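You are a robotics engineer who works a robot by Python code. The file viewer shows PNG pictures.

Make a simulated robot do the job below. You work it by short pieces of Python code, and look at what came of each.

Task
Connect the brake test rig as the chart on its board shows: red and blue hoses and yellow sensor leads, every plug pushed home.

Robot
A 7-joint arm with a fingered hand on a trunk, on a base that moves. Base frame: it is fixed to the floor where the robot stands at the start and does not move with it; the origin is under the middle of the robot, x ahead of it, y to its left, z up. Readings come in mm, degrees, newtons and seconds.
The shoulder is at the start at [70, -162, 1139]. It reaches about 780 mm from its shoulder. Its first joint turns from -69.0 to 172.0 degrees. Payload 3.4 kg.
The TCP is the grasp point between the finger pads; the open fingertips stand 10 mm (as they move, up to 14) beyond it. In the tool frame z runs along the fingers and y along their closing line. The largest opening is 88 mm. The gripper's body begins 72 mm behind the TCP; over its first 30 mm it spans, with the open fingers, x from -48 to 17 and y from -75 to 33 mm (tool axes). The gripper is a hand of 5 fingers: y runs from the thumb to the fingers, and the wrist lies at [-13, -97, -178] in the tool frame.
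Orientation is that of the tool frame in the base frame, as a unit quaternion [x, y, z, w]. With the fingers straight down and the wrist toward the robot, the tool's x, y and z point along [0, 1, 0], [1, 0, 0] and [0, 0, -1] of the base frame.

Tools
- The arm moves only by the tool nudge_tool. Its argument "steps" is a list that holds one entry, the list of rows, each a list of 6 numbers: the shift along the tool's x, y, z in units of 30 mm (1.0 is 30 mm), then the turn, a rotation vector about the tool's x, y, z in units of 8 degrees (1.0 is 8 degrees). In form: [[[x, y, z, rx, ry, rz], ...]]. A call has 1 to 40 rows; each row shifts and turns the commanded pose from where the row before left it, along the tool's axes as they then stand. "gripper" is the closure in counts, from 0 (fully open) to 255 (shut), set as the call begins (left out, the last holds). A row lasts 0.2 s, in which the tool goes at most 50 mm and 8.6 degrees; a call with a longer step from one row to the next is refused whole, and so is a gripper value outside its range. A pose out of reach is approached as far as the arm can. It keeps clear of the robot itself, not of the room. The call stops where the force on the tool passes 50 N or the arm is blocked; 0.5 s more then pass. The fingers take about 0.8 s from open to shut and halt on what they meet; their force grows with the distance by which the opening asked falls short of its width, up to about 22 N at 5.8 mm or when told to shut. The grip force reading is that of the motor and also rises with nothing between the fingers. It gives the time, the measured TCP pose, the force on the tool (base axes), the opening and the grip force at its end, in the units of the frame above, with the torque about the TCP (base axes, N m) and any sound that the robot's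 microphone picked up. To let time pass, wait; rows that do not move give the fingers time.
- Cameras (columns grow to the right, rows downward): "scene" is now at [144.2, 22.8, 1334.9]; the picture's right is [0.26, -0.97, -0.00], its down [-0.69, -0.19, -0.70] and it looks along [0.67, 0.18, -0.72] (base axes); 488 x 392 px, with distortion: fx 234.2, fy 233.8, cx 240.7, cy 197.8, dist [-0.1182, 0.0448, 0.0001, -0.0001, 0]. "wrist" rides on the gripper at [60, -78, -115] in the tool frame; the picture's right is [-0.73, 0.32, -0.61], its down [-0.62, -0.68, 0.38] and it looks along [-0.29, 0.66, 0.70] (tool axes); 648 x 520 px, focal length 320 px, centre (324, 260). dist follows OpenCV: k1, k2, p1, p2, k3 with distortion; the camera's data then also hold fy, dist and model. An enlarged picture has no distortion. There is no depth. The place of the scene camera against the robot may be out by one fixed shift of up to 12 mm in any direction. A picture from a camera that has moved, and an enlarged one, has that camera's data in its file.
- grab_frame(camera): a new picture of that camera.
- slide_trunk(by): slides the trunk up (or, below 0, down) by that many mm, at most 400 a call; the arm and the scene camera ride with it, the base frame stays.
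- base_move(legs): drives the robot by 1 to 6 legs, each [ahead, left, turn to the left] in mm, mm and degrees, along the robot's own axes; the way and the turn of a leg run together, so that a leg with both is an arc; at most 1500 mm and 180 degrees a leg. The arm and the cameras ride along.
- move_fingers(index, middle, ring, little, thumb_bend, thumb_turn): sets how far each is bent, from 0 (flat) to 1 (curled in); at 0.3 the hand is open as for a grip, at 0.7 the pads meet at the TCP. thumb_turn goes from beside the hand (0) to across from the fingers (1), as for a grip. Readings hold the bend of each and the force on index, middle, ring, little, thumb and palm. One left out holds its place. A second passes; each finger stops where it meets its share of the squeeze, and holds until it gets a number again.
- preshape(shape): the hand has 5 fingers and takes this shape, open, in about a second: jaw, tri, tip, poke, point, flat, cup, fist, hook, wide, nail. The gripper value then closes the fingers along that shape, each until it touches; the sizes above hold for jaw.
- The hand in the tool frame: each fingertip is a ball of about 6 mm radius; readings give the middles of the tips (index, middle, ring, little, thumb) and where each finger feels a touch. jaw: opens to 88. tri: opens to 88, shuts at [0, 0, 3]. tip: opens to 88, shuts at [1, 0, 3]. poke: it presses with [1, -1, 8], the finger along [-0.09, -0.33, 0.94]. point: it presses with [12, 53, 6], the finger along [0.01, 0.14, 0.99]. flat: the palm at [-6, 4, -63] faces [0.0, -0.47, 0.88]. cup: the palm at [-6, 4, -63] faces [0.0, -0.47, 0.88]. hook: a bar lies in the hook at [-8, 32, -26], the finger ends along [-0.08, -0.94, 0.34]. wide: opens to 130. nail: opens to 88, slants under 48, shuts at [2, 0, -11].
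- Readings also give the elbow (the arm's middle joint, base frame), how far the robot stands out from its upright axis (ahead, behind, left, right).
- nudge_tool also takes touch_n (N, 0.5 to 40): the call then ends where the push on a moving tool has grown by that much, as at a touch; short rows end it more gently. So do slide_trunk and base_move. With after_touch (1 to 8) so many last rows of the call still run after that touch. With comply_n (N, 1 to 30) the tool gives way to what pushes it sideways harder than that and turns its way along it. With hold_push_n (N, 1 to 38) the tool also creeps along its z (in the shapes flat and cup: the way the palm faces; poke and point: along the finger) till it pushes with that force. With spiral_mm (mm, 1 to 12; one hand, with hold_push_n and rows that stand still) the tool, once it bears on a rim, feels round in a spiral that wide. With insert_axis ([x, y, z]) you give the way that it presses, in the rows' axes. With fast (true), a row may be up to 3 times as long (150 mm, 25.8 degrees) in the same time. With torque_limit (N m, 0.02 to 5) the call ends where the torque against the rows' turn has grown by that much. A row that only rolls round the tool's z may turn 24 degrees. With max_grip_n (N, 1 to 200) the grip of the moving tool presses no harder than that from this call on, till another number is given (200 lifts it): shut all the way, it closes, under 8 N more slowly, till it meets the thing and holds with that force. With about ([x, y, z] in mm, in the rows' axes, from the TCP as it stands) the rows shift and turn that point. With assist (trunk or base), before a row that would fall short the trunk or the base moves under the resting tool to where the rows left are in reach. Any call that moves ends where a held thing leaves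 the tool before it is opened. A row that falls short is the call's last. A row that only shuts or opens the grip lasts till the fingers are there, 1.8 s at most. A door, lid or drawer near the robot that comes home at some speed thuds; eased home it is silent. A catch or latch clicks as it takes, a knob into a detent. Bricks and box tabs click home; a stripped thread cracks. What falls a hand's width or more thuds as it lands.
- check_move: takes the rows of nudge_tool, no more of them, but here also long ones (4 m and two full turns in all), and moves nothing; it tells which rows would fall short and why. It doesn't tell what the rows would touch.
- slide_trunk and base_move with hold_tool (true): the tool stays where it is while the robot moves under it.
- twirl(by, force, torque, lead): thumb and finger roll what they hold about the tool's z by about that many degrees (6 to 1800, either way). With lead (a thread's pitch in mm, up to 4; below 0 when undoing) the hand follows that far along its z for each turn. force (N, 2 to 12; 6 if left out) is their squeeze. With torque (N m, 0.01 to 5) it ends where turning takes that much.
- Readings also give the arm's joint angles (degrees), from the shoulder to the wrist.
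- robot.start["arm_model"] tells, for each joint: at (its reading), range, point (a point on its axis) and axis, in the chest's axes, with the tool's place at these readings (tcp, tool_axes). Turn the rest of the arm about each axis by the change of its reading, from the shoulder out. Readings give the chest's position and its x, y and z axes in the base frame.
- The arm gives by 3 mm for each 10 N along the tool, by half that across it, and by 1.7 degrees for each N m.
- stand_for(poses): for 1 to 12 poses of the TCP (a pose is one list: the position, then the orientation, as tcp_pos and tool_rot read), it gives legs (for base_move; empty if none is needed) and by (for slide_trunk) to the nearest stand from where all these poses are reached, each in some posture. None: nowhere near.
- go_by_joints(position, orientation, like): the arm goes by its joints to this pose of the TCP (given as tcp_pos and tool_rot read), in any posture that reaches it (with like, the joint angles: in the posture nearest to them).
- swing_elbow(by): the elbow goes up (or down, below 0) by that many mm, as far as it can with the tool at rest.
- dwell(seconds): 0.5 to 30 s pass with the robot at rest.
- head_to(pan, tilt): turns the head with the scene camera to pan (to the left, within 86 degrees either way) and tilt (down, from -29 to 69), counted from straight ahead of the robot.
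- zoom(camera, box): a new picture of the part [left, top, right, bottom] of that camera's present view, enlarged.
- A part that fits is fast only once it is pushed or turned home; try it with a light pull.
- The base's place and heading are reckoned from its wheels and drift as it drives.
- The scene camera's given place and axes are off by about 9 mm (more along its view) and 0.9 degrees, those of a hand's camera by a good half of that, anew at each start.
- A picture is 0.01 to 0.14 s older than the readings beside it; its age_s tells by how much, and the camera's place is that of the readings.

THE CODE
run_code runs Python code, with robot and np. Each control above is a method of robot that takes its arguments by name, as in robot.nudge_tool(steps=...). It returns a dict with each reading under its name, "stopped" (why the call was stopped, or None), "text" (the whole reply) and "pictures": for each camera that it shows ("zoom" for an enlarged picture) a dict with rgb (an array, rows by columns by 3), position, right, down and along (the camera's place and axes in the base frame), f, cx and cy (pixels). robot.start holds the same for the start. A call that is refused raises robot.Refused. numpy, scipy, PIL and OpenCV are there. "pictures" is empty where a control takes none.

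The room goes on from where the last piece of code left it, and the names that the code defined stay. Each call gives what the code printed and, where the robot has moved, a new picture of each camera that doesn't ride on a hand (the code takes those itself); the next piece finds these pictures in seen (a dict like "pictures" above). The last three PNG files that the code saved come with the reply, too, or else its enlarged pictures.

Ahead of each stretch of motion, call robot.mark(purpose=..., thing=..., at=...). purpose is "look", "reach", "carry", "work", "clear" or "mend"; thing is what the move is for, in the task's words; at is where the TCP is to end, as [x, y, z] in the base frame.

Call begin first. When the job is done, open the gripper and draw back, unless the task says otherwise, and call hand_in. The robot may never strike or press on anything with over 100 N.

Request:
begin()

```text
The code runs in /workdir/runs/start0.
time_s: 0.0
tcp_pos: [354.4, -418.0, 1343.9]
tool_rot: [0.707, 0.707, -0.001, 0.0]
ft_force: [0.1, 0.2, 0.1]
wrist_torque: [-0.01, -0.02, -0.02]
width: 87.6
grasp_force: 0.0
shape: jaw
bend: [0.3, 0.3, 0.3, 0.3, 0.3, 0.97]
finger forces: [0.0, 0.0, 0.0, 0.0, 0.0, 0.0]
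fingertips: [[4.9, 48.6, 1.9], [-9.1, 50.6, 2.5], [-23.0, 49.7, -0.1], [-36.5, 47.1, -15.8], [-0.6, -50.4, 0.2]]
joint angles: [11.7, 143.5, -2.9, 68.8, 148.5, -80.7, -14.9]
elbow: [47.5, -343.5, 1387.2]
trunk travel left (down, up): [-625.0, 315.0]
robot x, y, heading: [-1.3, -4.9, 0.2]
stands out: [418.0, 261.0, 261.0, 474.0]
chest position: [1.0, -2.5, 1138.6]
chest axes: [[1.0, 0.0, 0.0002], [0.0, 1.0, 0.0021], [-0.0002, -0.0021, 1.0]]
head pan, tilt: [15.2, 45.9]
at 0 s; pictures: scene
```

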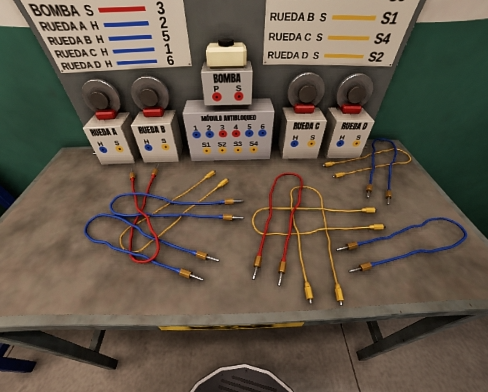

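```python
from PIL import Image
import json
print({k:v for k,v in robot.start.items() if k not in ('pictures','text')})
p=robot.start['pictures']['scene']
print({k:v for k,v in p.items() if k!='rgb'})
def save(im,name,scale=1):
    I=Image.fromarray(im)
    if scale!=1: I=I.resize((int(I.width*scale),int(I.height*scale)),Image.LANCZOS)
    I.save(name)
z=robot.zoom(camera='scene',box=[70,30,250,175]); 
print({k:v for k,v in z['pictures']['zoom'].items() if k!='rgb'}, z['pictures']['zoom']['rgb'].shape)
save(z['pictures']['zoom']['rgb'],'a.png')
z=robot.zoom(camera='scene',box=[220,30,420,190]); save(z['pictures']['zoom']['rgb'],'b.png')
w=robot.grab_frame(camera='wrist'); save(w['pictures']['wrist']['rgb'],'c.png')
print({k:v for k,v in w['pictures']['wrist'].items() if k!='rgb'})
```

```text
{'stopped': None, 'time_s': 0.0, 'tcp_pos': [354.4, -418.0, 1343.9], 'tool_rot': [0.707, 0.707, -0.001, 0.0], 'ft_force': [0.1, 0.2, 0.1], 'wrist_torque': [-0.01, -0.02, -0.02], 'width': 87.6, 'grasp_force': 0.0, 'shape': 'jaw', 'bend': [0.3, 0.3, 0.3, 0.3, 0.3, 0.97], 'finger forces': [0.0, 0.0, 0.0, 0.0, 0.0, 0.0], 'fingertips': [[4.9, 48.6, 1.9], [-9.1, 50.6, 2.5], [-23.0, 49.7, -0.1], [-36.5, 47.1, -15.8], [-0.6, -50.4, 0.2]], 'joint angles': [11.7, 143.5, -2.9, 68.8, 148.5, -80.7, -14.9], 'elbow': [47.5, -343.5, 1387.2], 'trunk travel left (down, up)': [-625.0, 315.0], 'robot x, y, heading': [-1.3, -4.9, 0.2], 'stands out': [418.0, 261.0, 261.0, 474.0], 'chest position': [1.0, -2.5, 1138.6], 'chest axes': [[1.0, 0.0, 0.0002], [0.0, 1.0, 0.0021], [-0.0002, -0.0021, 1.0]], 'head pan, tilt': [15.2, 45.9], 'arm_model': {'at': [11.71, 143.51, -2.9, 68.82, 148.47, -80.72, -14.86], 'range': [[-66.0, 170.0], [-23.0, 147.0], [-147.0, 147.0], [2.0, 144.0], [-164.0, 164.0], [-81.0, 81.0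], [-172.0, 172.0]], 'point': [[70.2, -92.7, 0.2], [70.2, -159.2, 0.3], [55.1, -214.2, 73.4], [47.9, -343.6, 248.9], [105.2, -380.0, 305.4], [257.6, -424.7, 384.6], [290.7, -424.8, 340.7]], 'axis': [[0.0, -1.0, 0.0021], [-0.9792, -0.0004, -0.2027], [-0.163, -0.5929, 0.7886], [-0.0708, 0.8042, 0.5901], [0.8587, -0.2518, 0.4463], [-0.205, -0.967, -0.1511], [0.602, -0.0029, -0.7985]], 'slides': [False, False, False, False, False, False, False], 'tcp': [354.6, -412.7, 206.7], 'tool_axes': [[0.0002, 1.0, -0.0034], [1.0, -0.0002, 0.0002], [0.0002, -0.0034, -1.0]]}}
{'position': array([ 144.2,   22.8, 1334.9]), 'right': array([ 0.2617, -0.9651, -0.002 ]), 'down': array([-0.6924, -0.1863, -0.697 ]), 'along': array([ 0.6724,  0.1838, -0.717 ]), 'f': 234.2, 'cx': 240.7, 'cy': 197.8, 'fy': 233.8, 'dist': array([-1.182e-01,  4.480e-02,  1.000e-04, -1.000e-04,  0.000e+00]), 'model': 'radial', 'age_s': 0.029}
{'position': array([ 144.2,   22.8, 1334.9]), 'right': array([ 0.2617, -0.9651, -0.002 ]), 'down': array([-0.6924, -0.1863, -0.697 ]), 'along': array([ 0.6724,  0.1838, -0.717 ]), 'f': 575.6, 'cx': 459.2, 'cy': 447.9, 'age_s': 0.029} (392, 488, 3)
{'position': array([ 275.6, -359. , 1460.1]), 'right': array([ 0.3224, -0.7263,  0.6071]), 'down': array([-0.6813, -0.6233, -0.3839]), 'along': array([ 0.6572, -0.2899, -0.6957]), 'f': 320.5, 'cx': 324.0, 'cy': 260.0, 'age_s': 0.042}
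at 0 s; pictures: a.png, b.png, c.png
```

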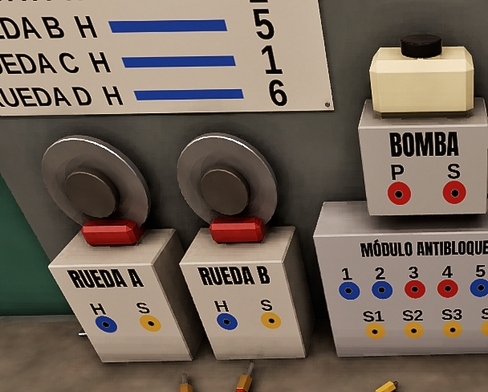

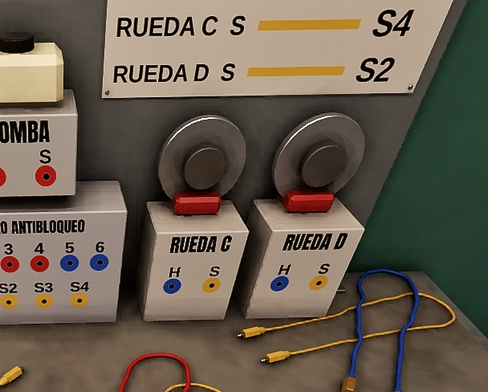

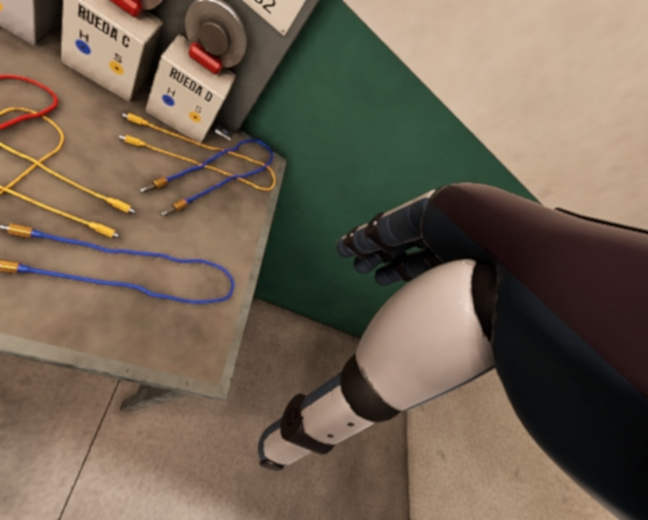

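```python
P0=robot.start['pictures']['scene']
Z={}
for i,b in enumerate([[70,150,250,295],[230,130,410,275],[240,200,400,330],[320,130,480,290]]):
    Z[i]=robot.zoom(camera='scene',box=b)['pictures']['zoom']
robot.mark(purpose='look',thing='chart on the board',at=[354,-418,1344])
r=robot.head_to(pan=15,tilt=20)
print(r['text'])
z=robot.zoom(camera='scene',box=[30,20,250,200]); save(z['pictures']['zoom']['rgb'],'a.png',1.5)
z=robot.zoom(camera='scene',box=[230,20,450,200]); save(z['pictures']['zoom']['rgb'],'b.png',1.5)
```

```text
time_s: 1.3
tcp_pos: [354.9, -418.2, 1343.6]
tool_rot: [0.707, 0.707, 0.0, -0.001]
ft_force: [0.1, 0.1, 0.1]
wrist_torque: [-0.02, 0.01, 0.0]
width: 87.6
grasp_force: 0.1
shape: jaw
bend: [0.3, 0.3, 0.3, 0.3, 0.3, 0.97]
finger forces: [0.0, 0.0, 0.0, 0.0, 0.0, 0.1]
fingertips: [[4.9, 48.6, 1.9], [-9.1, 50.6, 2.5], [-23.0, 49.7, -0.1], [-36.5, 47.1, -15.8], [-0.6, -50.4, 0.2]]
joint angles: [11.6, 143.5, -2.9, 68.8, 148.5, -80.7, -14.9]
elbow: [47.5, -343.5, 1387.2]
trunk travel left (down, up): [-625.0, 315.0]
robot x, y, heading: [-1.3, -4.9, 0.2]
stands out: [418.0, 261.0, 261.0, 475.0]
chest position: [1.0, -2.5, 1138.6]
chest axes: [[1.0, 0.0, 0.0002], [0.0, 1.0, 0.0021], [-0.0002, -0.0021, 1.0]]
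head pan, tilt: [14.9, 20.1]
at 1 s; pictures: scene, a.png, b.png
```

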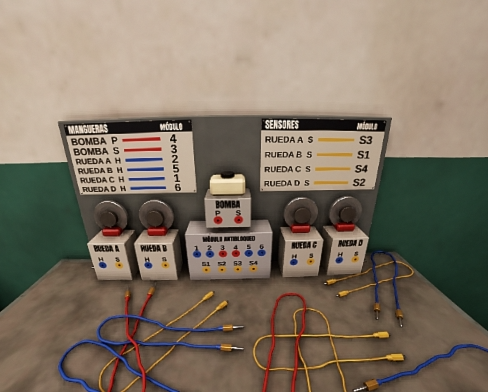

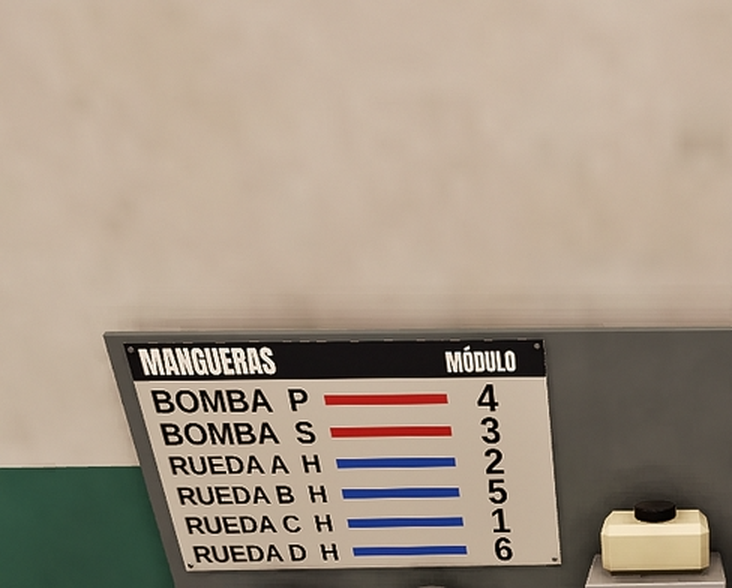

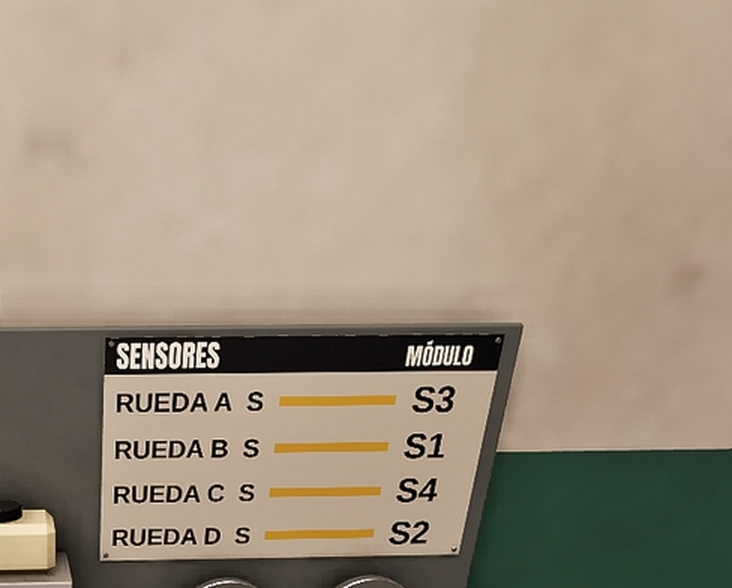

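```python
P1=seen['scene']
print({k:v for k,v in P1.items() if k!='rgb'})
save(Z[0]['rgb'],'a.png',2);save(Z[1]['rgb'],'b.png',2);save(Z[3]['rgb'],'c.png',2)
```

```text
{'position': array([ 162.2,   27.1, 1384. ]), 'right': array([ 0.2576, -0.9662, -0.002 ]), 'down': array([-0.3311, -0.0863, -0.9396]), 'along': array([ 0.9077,  0.2427, -0.3422]), 'f': 234.2, 'cx': 240.7, 'cy': 197.8, 'fy': 233.8, 'dist': array([-1.182e-01,  4.480e-02,  1.000e-04, -1.000e-04,  0.000e+00]), 'model': 'radial', 'age_s': 0.035}
at 1 s; pictures: a.png, b.png, c.png
```

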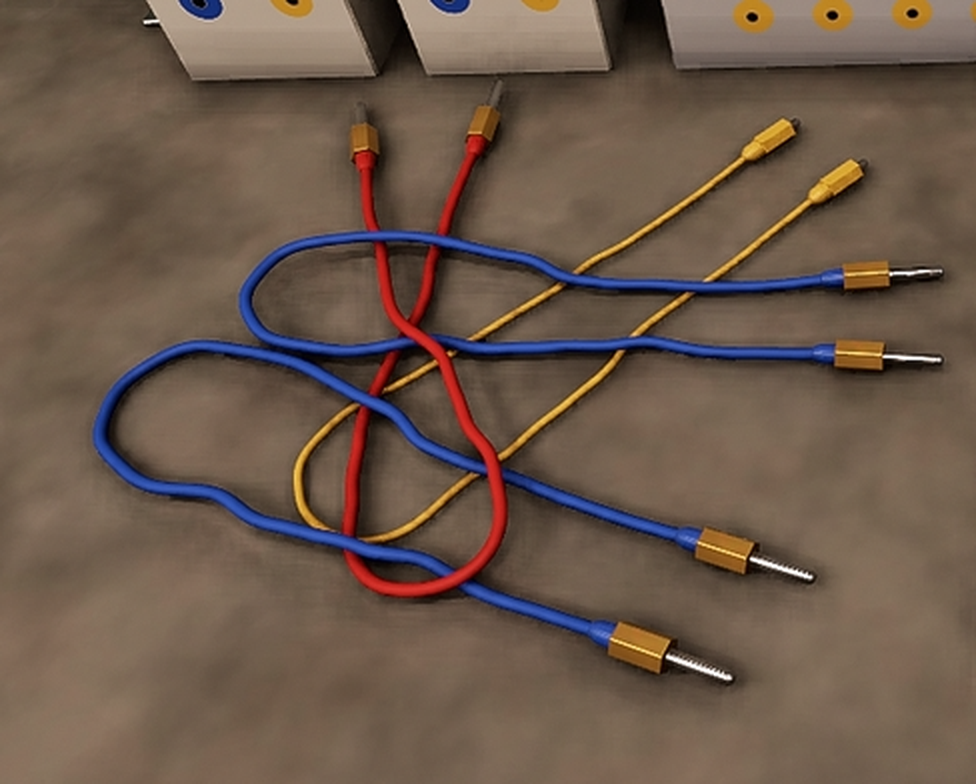

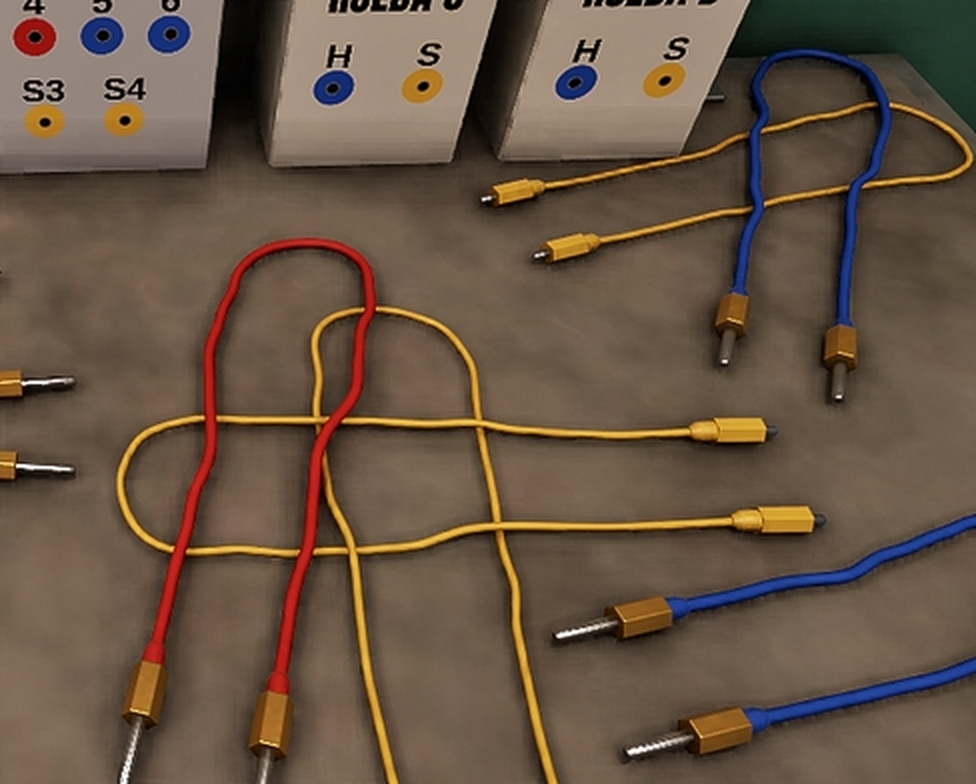

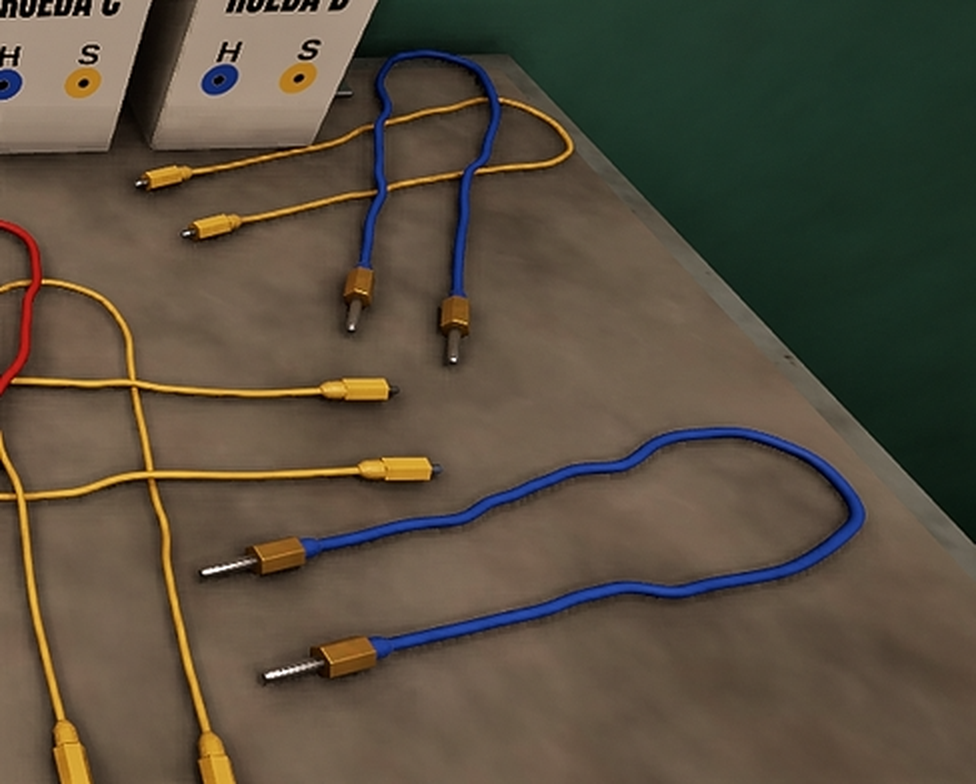

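```python
import cv2
from scipy.spatial.transform import Rotation as Rot
from PIL import ImageDraw
np.set_printoptions(precision=3,suppress=True,linewidth=150)
def camR(p): return np.array([p['right'],p['down'],p['along']],float)
def ray(p,u,v):
    f=p['f']; fy=p.get('fy',f)
    if 'dist' in p and p['dist'] is not None:
        K=np.array([[f,0,p['cx']],[0,fy,p['cy']],[0,0,1.]])
        x=cv2.undistortPointsIter(np.array([[[u,v]]],float),K,np.array(p['dist'],float),None,None,(3,50,1e-9))[0,0]
    else: x=[(u-p['cx'])/f,(v-p['cy'])/fy]
    d=camR(p).T@np.array([x[0],x[1],1.]); return np.array(p['position'],float),d/np.linalg.norm(d)
def proj(p,X):
    X=np.atleast_2d(X).astype(float); c=(X-p['position'])@camR(p).T
    x=c[:,:2]/c[:,2:3]
    if 'dist' in p and p['dist'] is not None:
        k=p['dist']; r2=(x**2).sum(1,keepdims=True); x=x*(1+k[0]*r2+k[1]*r2**2)
    return np.c_[x[:,0]*p['f']+p['cx'],x[:,1]*p.get('fy',p['f'])+p['cy']]
def tri(rays):
    A=np.zeros((3,3));b=np.zeros(3)
    for o,d in rays:
        M=np.eye(3)-np.outer(d,d);A+=M;b+=M@o
    X=np.linalg.solve(A,b)
    return X,[float(np.linalg.norm(np.cross(X-o,d))) for o,d in rays]
def onz(p,u,v,z):
    o,d=ray(p,u,v); return o+d*(z-o[2])/d[2]
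def zoom(cam,box): return robot.zoom(camera=cam,box=[float(x) for x in box])['pictures']['zoom']
W0=zoom('wrist',[40,10,290,230]); save(W0['rgb'],'a.png',1.5)
print(W0['rgb'].shape)
S1=zoom('scene',[180,205,280,285]); save(S1['rgb'],'b.png',2)
W1=zoom('wrist',[0,170,250,370]); save(W1['rgb'],'c.png',1.5)
```

```text
(520, 648, 3)
at 1 s; pictures: a.png, b.png, c.png
```

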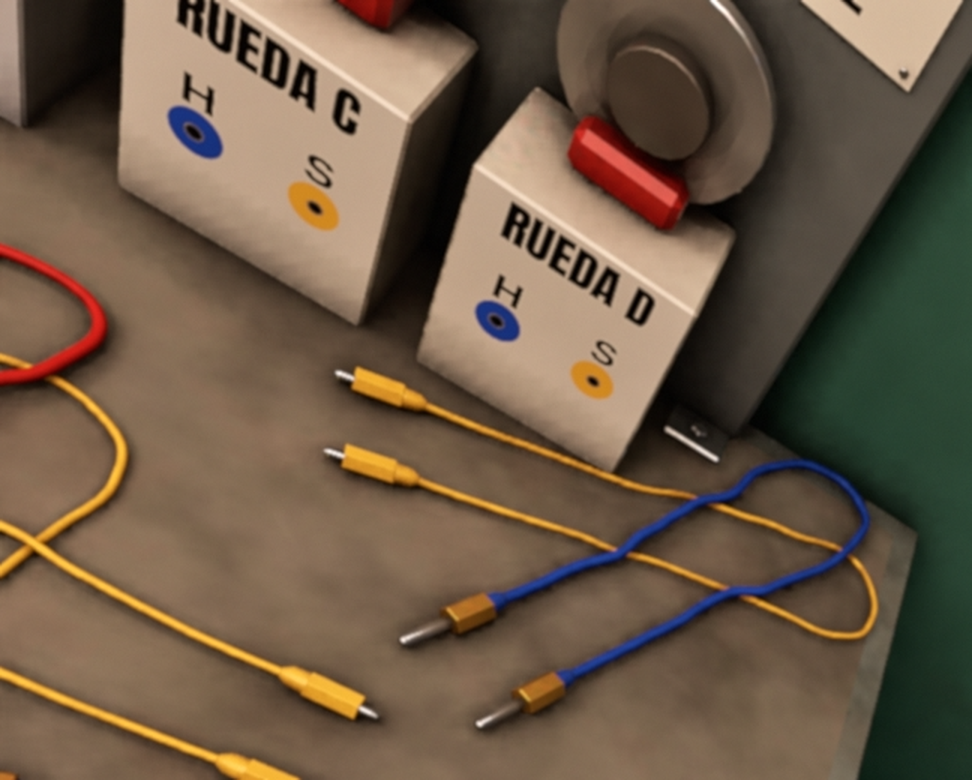

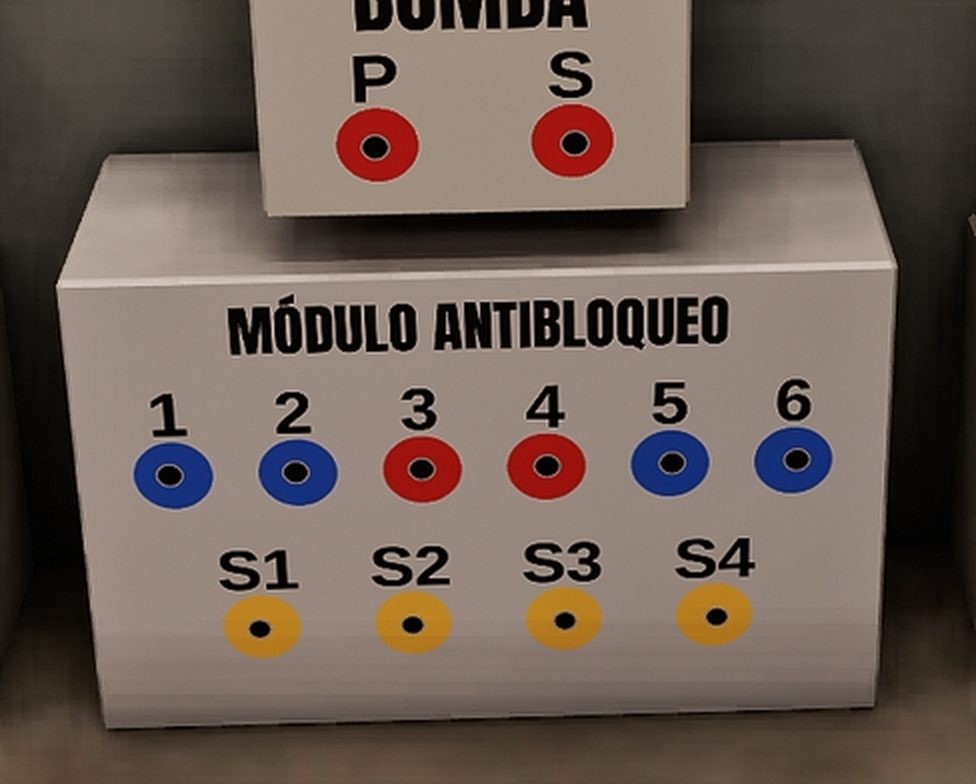

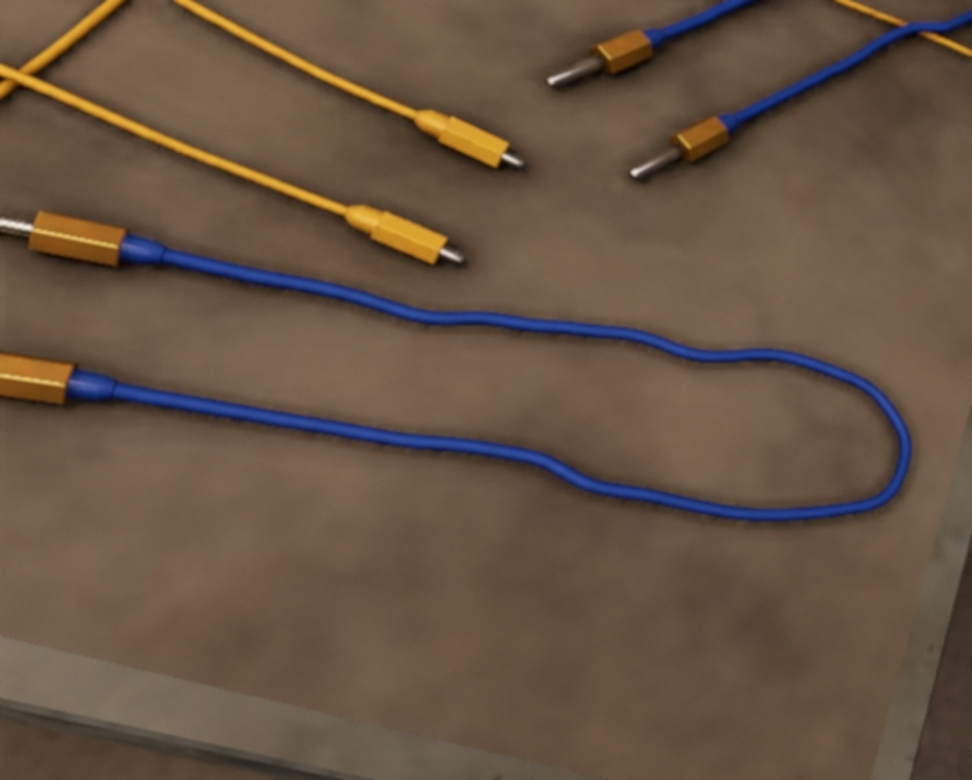

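```python
def R2(p,u,v,s): return ray(p,(u+.5)/s-.5,(v+.5)/s-.5)
pts={'CH':[(W0,194,132,1.5),(Z[1],333,88,2)],
'CS':[(W0,315,207,1.5),(Z[1],422,86,2)],
'DH':[(W0,497,321,1.5),(Z[1],576,82,2)],
'DS':[(W0,593,381,1.5),(Z[1],665,80,2)],
'Cbl':[(W0,119,184,1.5),(Z[1],270,166,2)],
'Cbr':[(W0,359,324,1.5),(Z[1],452,162,2)],
'Dbl':[(W0,417,357,1.5),(Z[1],500,160,2)],
'y1':[(W0,336,374,1.5),(Z[1],482,200,2)],
'y2':[(W0,325,452,1.5),(Z[1],533,259,2)],
'b1':[(W0,402,641,1.5),(Z[1],724,363,2)],
'b2':[(W0,477,725,1.5),(Z[1],838,399,2)],
'y3':[(W0,379,716,1.5),(Z[1],777,432,2)],
'y4':[(W1,465,260,1.5),(Z[1],827,520,2)],
'corner':[(W0,916,532,1.5),(Z[3],512,55,2)],
}
T={}
for k,v in pts.items():
    T[k],e=tri([R2(*a) for a in v]); print(k,T[k],np.round(e,1))
```

```text
CH [772.799  25.841 945.954] [0.1 0.1]
CS [792.432 -25.376 943.176] [0.6 0.6]
DH [ 822.673 -115.044  941.137] [1.4 1.4]
DS [ 841.67  -167.903  939.017] [1.9 1.9]
Cbl [763.505  54.61  889.678] [0.9 0.9]
Cbr [801.382 -55.682 886.517] [1.2 1.2]
Dbl [812.379 -85.174 885.635] [1.5 1.5]
y1 [759.608 -74.389 890.073] [2.4 2.4]
y2 [ 715.011 -104.593  886.964] [2.5 2.5]
b1 [ 651.728 -201.215  887.062] [4.4 4.4]
b2 [ 640.715 -255.679  885.061] [5.2 5.2]
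y3 [ 608.943 -221.998  885.557] [4.6 4.6]
y4 [ 554.473 -236.405  886.502] [5.7 5.7]
corner [1028.829 -366.171  877.372] [2.8 2.8]
at 1 s; pictures: none, as the robot has not moved
```

```python
ZT=882
def topdown(pics,z,x0,x1,y0,y1,s,ang=0,org=(0,0),grid=50):
    # rows: x down decreasing; cols: y decreasing
    xs=np.arange(x1,x0,-1/s); ys=np.arange(y1,y0,-1/s)
    A,B=np.meshgrid(xs,ys,indexing='ij')
    c,sn=np.cos(np.radians(ang)),np.sin(np.radians(ang))
    X=np.c_[org[0]+(A*c-B*sn).ravel(),org[1]+(A*sn+B*c).ravel(),np.full(A.size,z)]
    out=np.zeros(A.shape+(3,),np.uint8)
    for p in pics:
        uv=proj(p,X).astype(np.float32); h,w=p['rgb'].shape[:2]
        mu,mv=uv[:,0].reshape(A.shape),uv[:,1].reshape(A.shape)
        ok=(mu>=0)&(mu<w-1)&(mv>=0)&(mv<h-1)&(((X-p['position'])@p['along']).reshape(A.shape)>0)
        im=cv2.remap(p['rgb'],mu,mv,cv2.INTER_CUBIC); out[ok]=im[ok]
    I=Image.fromarray(out); d=ImageDraw.Draw(I,'RGBA')
    if grid:
        for x in range(int(np.ceil(x0/grid))*grid,int(x1),grid):
            d.line([(0,(x1-x)*s),(I.width,(x1-x)*s)],fill=(255,255,255,60)); d.text((2,(x1-x)*s),str(x),fill=(255,255,255,255))
        for y in range(int(np.ceil(y0/grid))*grid,int(y1),grid):
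            d.line([((y1-y)*s,0),((y1-y)*s,I.height)],fill=(255,255,255,60)); d.text(((y1-y)*s+2,2),str(y),fill=(255,255,255,255))
    return I
topdown([P0,Z[0],Z[1],Z[2],Z[3]],ZT+5,200,950,-720,600,1.1,ang=19.3).save('a.png')
```

```text
at 1 s; pictures: a.png
```

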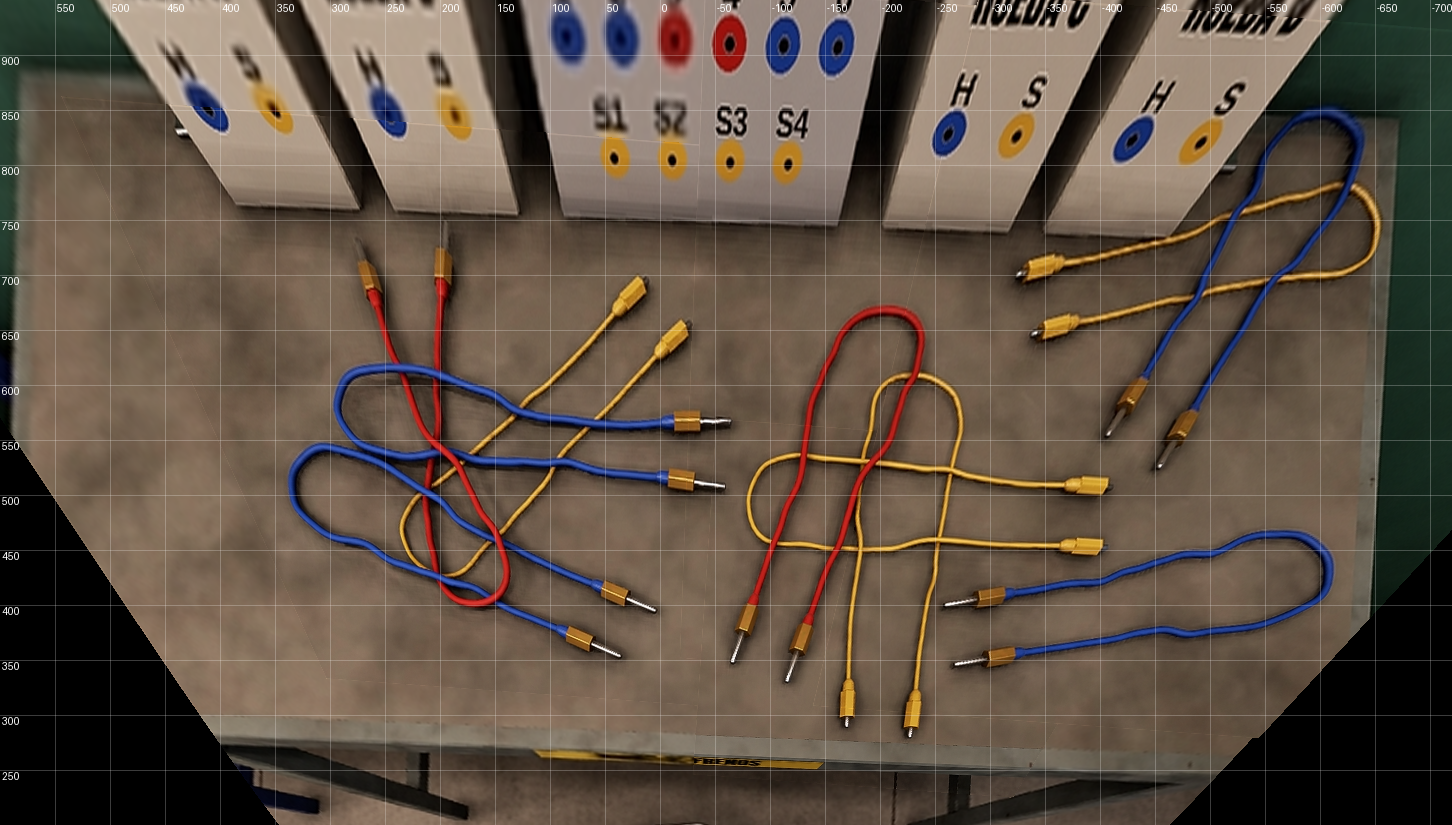

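```python
SL=zoom('scene',[80,195,190,285]); SR=zoom('scene',[270,195,380,285]); SM=zoom('scene',[170,165,290,285])
save(SL['rgb'],'a.png',2);save(SR['rgb'],'b.png',2);save(SM['rgb'],'c.png',2)
for z in (100,200,300): print(z,onz(P0,240,365,z))
```

```text
100 [292.164  68.658 100.   ]
200 [280.182  64.944 200.   ]
300 [268.201  61.231 300.   ]
at 1 s; pictures: a.png, b.png, c.png
```

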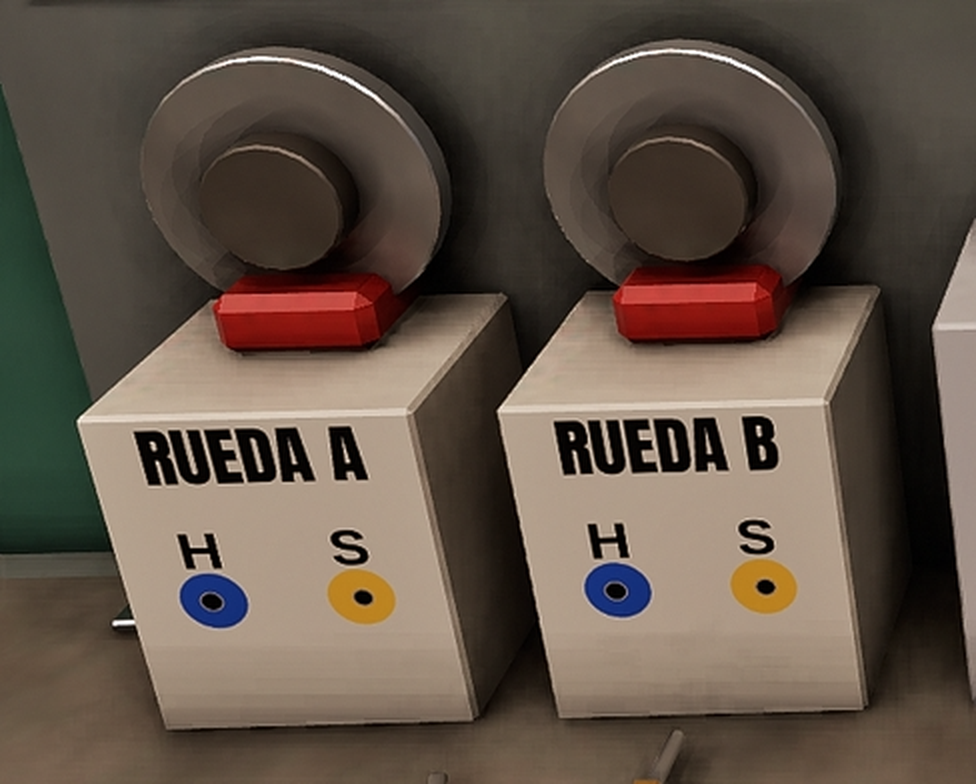

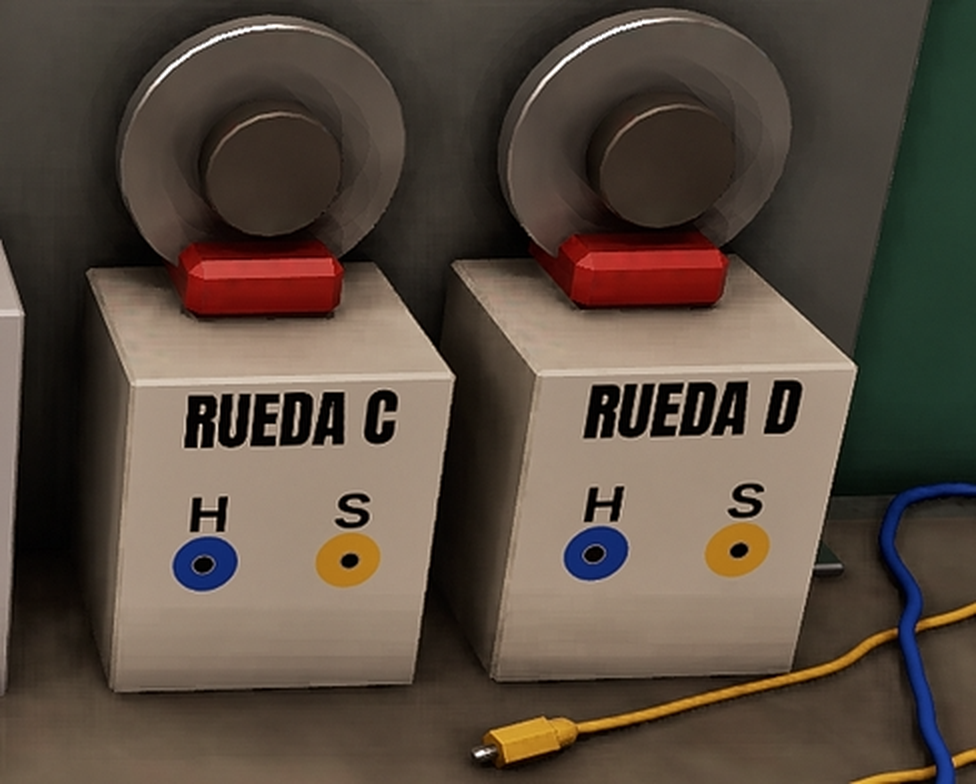

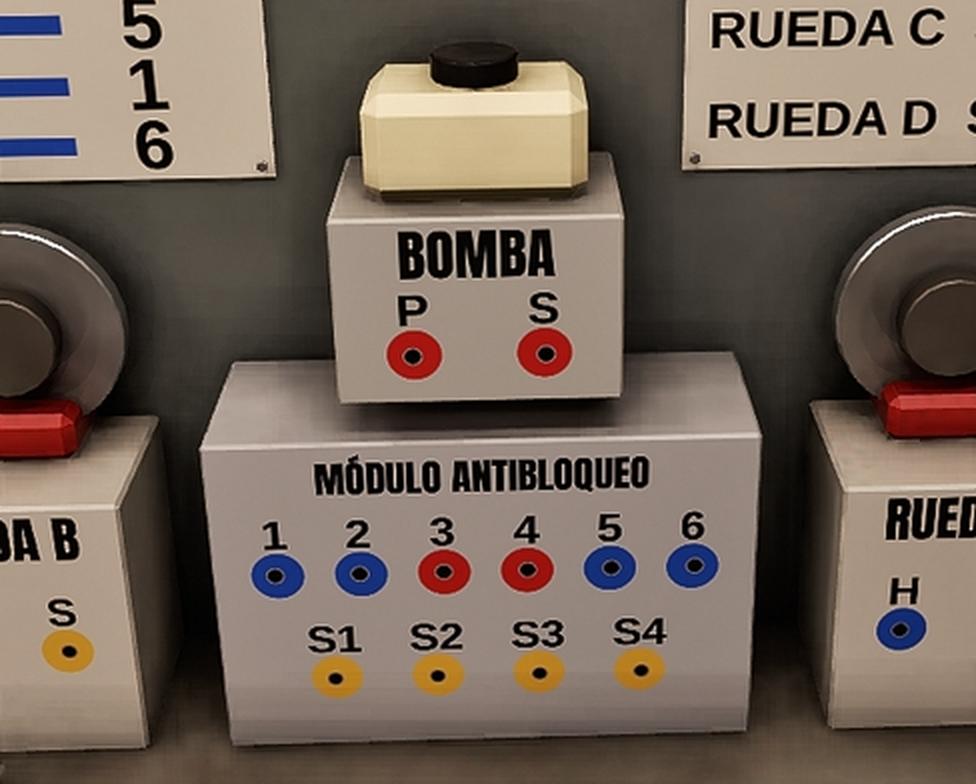

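```python
def onz2(p,u,v,s,z): return onz(p,(u+.5)/s-.5,(v+.5)/s-.5,z)
bot=[(SL,166,729),(SL,474,720),(SL,559,717),(SL,864,709),(SM,232,745),(SM,747,731),(SR,113,692),(SR,412,685),(SR,497,683),(SR,791,675)]
B=np.array([onz2(p,u,v,2,ZT) for p,u,v in bot]); print(B)
c=B.mean(0); u,s,vt=np.linalg.svd(B[:,:2]-c[:2]); l=vt[0]*np.sign(vt[0][1]); n=np.array([l[1],-l[0]])
print(np.degrees(np.arctan2(n[1],n[0])),(B[:,:2]-c[:2])@n, (B[:,:2]-c[:2])@l)
N=np.r_[n,0];L=np.r_[l,0];C0=c.copy()
def onplane(p,u,v,s,off=0):
    o,d=R2(p,u,v,s); return o+d*((C0+N*off-o)@N)/(d@N)
pp={'AH':(SL,211,600),'AS':(SL,363,597),'BH':(SL,616,590),'BS':(SL,766,587),'CH':(SR,203,565),'CS':(SR,350,561),'DH':(SR,594,554),'DS':(SR,739,550),
'1':(S1,169,475),'2':(S1,295,472),'3':(S1,421,469),'4':(S1,547,466),'5':(S1,672,462),'6':(S1,797,459),'S1':(S1,260,629),'S2':(S1,412,624),'S3':(S1,565,620),'S4':(S1,717,616),'P':(S1,375,147),'S':(S1,574,143),
'mtl':(SM,201,451),'mtr':(SM,761,435),'ptl':(SM,328,223),'pbl':(SM,339,403),'pbr':(SM,622,397),'Atl':(SL,80,423),'Dtr':(SR,855,370)}
for k,(p,u,v) in pp.items():
    X=onplane(p,u,v,2); print(k,X,round((X-C0)@L,1),round(X[2]-ZT,1))
print(C0)
```

```text
[[ 614.723  634.617  882.   ]
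 [ 649.188  523.834  882.   ]
 [ 659.024  493.217  882.   ]
 [ 693.226  381.513  882.   ]
 [ 705.356  341.07   882.   ]
 [ 781.014   95.209  882.   ]
 [ 794.054   54.873  882.   ]
 [ 828.056  -57.842  882.   ]
 [ 837.786  -90.077  882.   ]
 [ 872.35  -202.386  882.   ]]
17.092765661567363 [-0.44  -0.058  0.344  0.203 -0.09  -0.037  0.572 -0.058 -0.232 -0.204] [ 436.63   320.61   288.454  171.631  129.41  -127.829 -170.216 -287.946 -321.618 -439.125]
AH [623.607 607.223 939.901] 407.8 57.9
AS [639.983 553.969 939.56 ] 352.1 57.6
BH [667.487 464.525 939.886] 258.5 57.9
BS [683.892 411.177 939.565] 202.7 57.6
CH [802.546  25.311 940.152] -201.0 58.2
CS [819.129 -28.615 940.315] -257.4 58.3
DH [ 846.837 -118.724  940.75 ] -351.7 58.8
DS [ 863.419 -172.649  940.938] -408.1 58.9
1 [713.593 314.588 979.55 ] 101.7 97.5
2 [725.313 276.473 979.581] 61.8 97.6
3 [737.079 238.21  979.612] 21.8 97.6
4 [748.891 199.798 979.644] -18.4 97.6
5 [760.654 161.546 980.057] -58.4 98.1
6 [772.461 123.148 980.098] -98.6 98.1
S1 [721.126 290.092 919.998] 76.0 38.0
S2 [735.718 242.636 920.436] 26.4 38.4
S3 [750.471 194.662 920.472] -23.8 38.5
S4 [765.196 146.776 920.518] -73.9 38.5
P [ 733.962  248.348 1093.109] 32.4 211.1
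S [ 751.597  190.999 1093.241] -27.6 211.2
mtl [ 704.995  342.547 1047.096] 130.9 165.1
mtr [ 780.936   95.588 1049.547] -127.4 167.5
ptl [ 723.832  281.29  1157.752] 66.8 275.8
pbl [ 723.89   281.101 1070.311] 66.6 188.3
pbr [ 761.839  157.692 1070.605] -62.5 188.6
Atl [ 614.797  635.874 1016.814] 437.8 134.8
Dtr [ 872.278 -201.458 1018.735] -438.2 136.7
[743.478 217.403 882.   ]
at 1 s; pictures: none, as the robot has not moved
```

```python
AM=robot.start['arm_model']
q0=np.array(AM['at']);QR=np.array(AM['range']);JP=np.array(AM['point']);JA=np.array(AM['axis']);JA/=np.linalg.norm(JA,axis=1)[:,None]
T0R=np.array(AM['tool_axes']).T; u_,s_,v_=np.linalg.svd(T0R);T0R=u_@v_; T0P=np.array(AM['tcp'])
def rod(a,t):
    K=np.array([[0,-a[2],a[1]],[a[2],0,-a[0]],[-a[1],a[0],0]]);return np.eye(3)+np.sin(t)*K+(1-np.cos(t))*K@K
def fk(q,full=False):
    R=np.eye(3);t=np.zeros(3);ps=[];ax=[]
    for i in range(7):
        ps.append(R@JP[i]+t);ax.append(R@JA[i])
        Ri=rod(JA[i],np.radians(q[i]-q0[i])); t=t+R@(JP[i]-Ri@JP[i]); R=R@Ri
    P=R@T0P+t; RR=R@T0R
    return (P,RR,np.array(ps),np.array(ax)) if full else (P,RR)
P,RR,ps,ax=fk(np.zeros(7),True); print(ps,ax,P,RR,sep='\n')
print('tool-frame joints',(JP-T0P)@T0R, JA@T0R)
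print(robot.check_move(steps=[[[0,0,1,0,0,0]]])['text'])
print([m for m in dir(robot) if not m.startswith('_')])
```

```text
[[  70.2    -92.7      0.2  ]
 [  70.192 -159.2      0.301]
 [  70.178 -159.375  -92.417]
 [  98.633 -159.854 -308.719]
 [  70.087 -160.046 -392.299]
 [  70.037 -160.456 -569.771]
 [  70.014 -160.522 -624.751]]
[[ 0.    -1.     0.002]
 [-1.     0.     0.   ]
 [-0.    -0.002 -1.   ]
 [-0.    -1.     0.002]
 [-0.    -0.002 -1.   ]
 [ 0.    -1.     0.002]
 [-0.    -0.002 -1.   ]]
[  40.364 -148.276 -770.204]
[[-0.     0.799 -0.602]
 [ 1.    -0.001 -0.002]
 [-0.002 -0.602 -0.798]]
tool-frame joints [[ 320.643 -284.505  205.354]
 [ 254.143 -284.492  205.48 ]
 [ 198.892 -299.566  132.565]
 [  68.895 -306.705  -42.496]
 [  32.314 -249.387  -98.86 ]
 [ -12.624  -96.962 -177.878]
 [ -12.568  -63.871 -133.971]] [[-1.     0.     0.001]
 [ 0.    -0.979  0.203]
 [-0.596 -0.163 -0.787]
 [ 0.802 -0.071 -0.593]
 [-0.253  0.859 -0.445]
 [-0.967 -0.205  0.154]
 [-0.     0.602  0.799]]
every row is in reach
fingertips at the last pose, as now bent (base frame): [[403.0, -412.0, 1312.0], [404.0, -426.0, 1311.0], [404.0, -440.0, 1314.0], [402.0, -453.0, 1330.0], [304.0, -417.0, 1313.0]]
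['Refused', 'start']
at 1 s; pictures: scene
```

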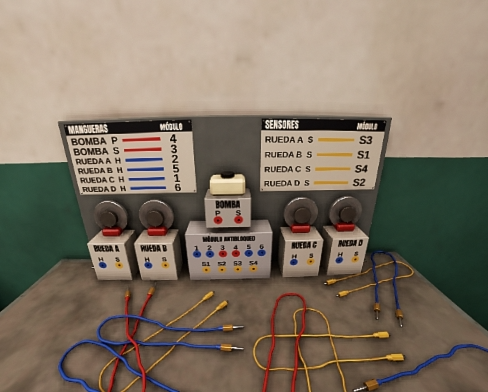

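```python
robot.mark(purpose='look',thing='own hand, clearance for the plugs',at=[354,-418,1344])
r=robot.preshape(shape='tip'); print(r['bend'],r['fingertips'],r['width'])
r=robot.head_to(pan=-62,tilt=-5)
H0=robot.grab_frame(camera='scene')['pictures']['scene']
uv=proj(H0,[r['tcp_pos']]);print(uv)
H1=zoom('scene',[uv[0,0]-70,uv[0,1]-120,uv[0,0]+110,uv[0,1]+25]); save(H1['rgb'],'a.png',2)
w=robot.grab_frame(camera='wrist')['pictures']['wrist']; save(w['rgb'],'b.png',1.5)
```

```text
[0.31, 0.9, 0.92, 0.92, 0.33, 0.97] [[0.1, 49.4, 2.2], [-7.2, -2.3, -34.6], [-21.5, -6.1, -42.1], [-31.1, -6.7, -46.7], [-0.6, -50.4, 0.2]] 88.1
[[196.314 271.139]]
at 4 s; pictures: scene, a.png, b.png
```

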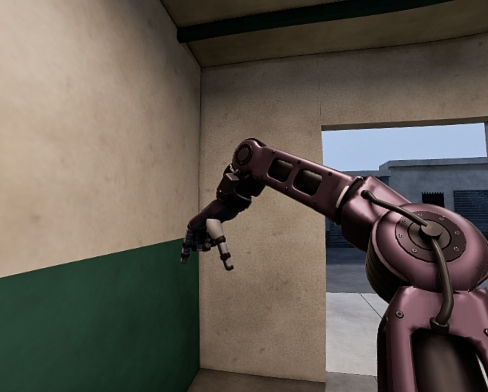

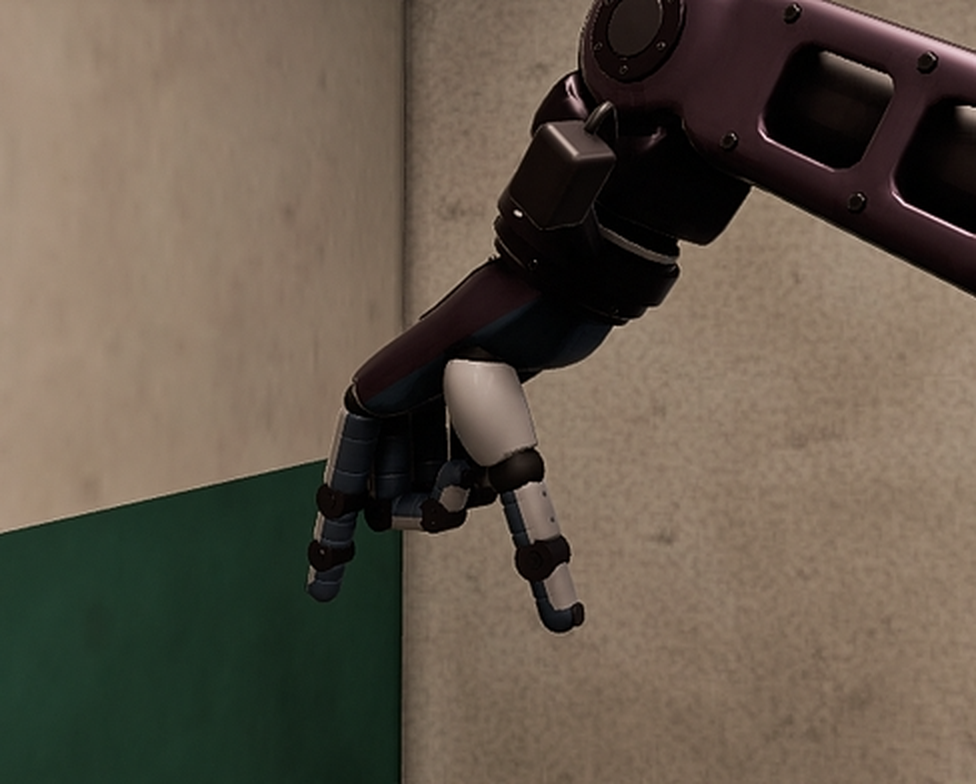

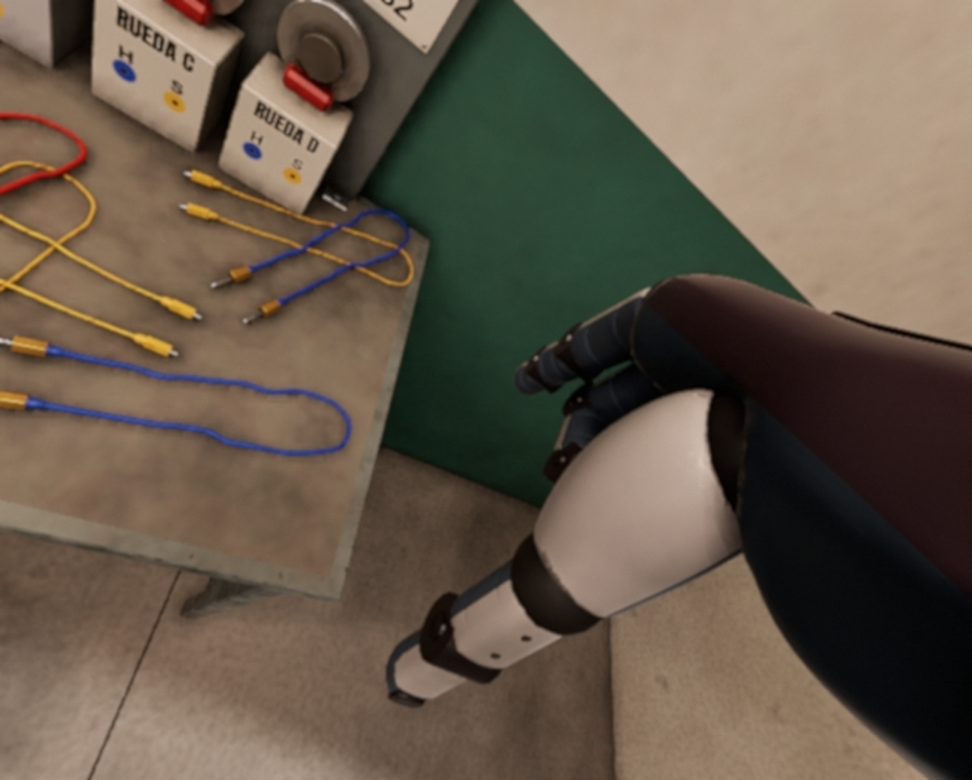

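```python
robot.mark(purpose='look',thing='gap between trunk and table',at=[354,-418,1344])
r=robot.head_to(pan=17,tilt=69)
H2=robot.grab_frame(camera='scene')['pictures']['scene']; save(H2['rgb'],'a.png',2)
print({k:v for k,v in H2.items() if k!='rgb'})
```

```text
{'position': array([ 111.9,   16.3, 1302. ]), 'right': array([ 0.293, -0.956, -0.002]), 'down': array([-0.89 , -0.272, -0.365]), 'along': array([ 0.348,  0.109, -0.931]), 'f': 234.2, 'cx': 240.7, 'cy': 197.8, 'fy': 233.8, 'dist': array([-0.118,  0.045,  0.   , -0.   ,  0.   ]), 'model': 'radial', 'age_s': 0.046}
at 6 s; pictures: scene, a.png
```

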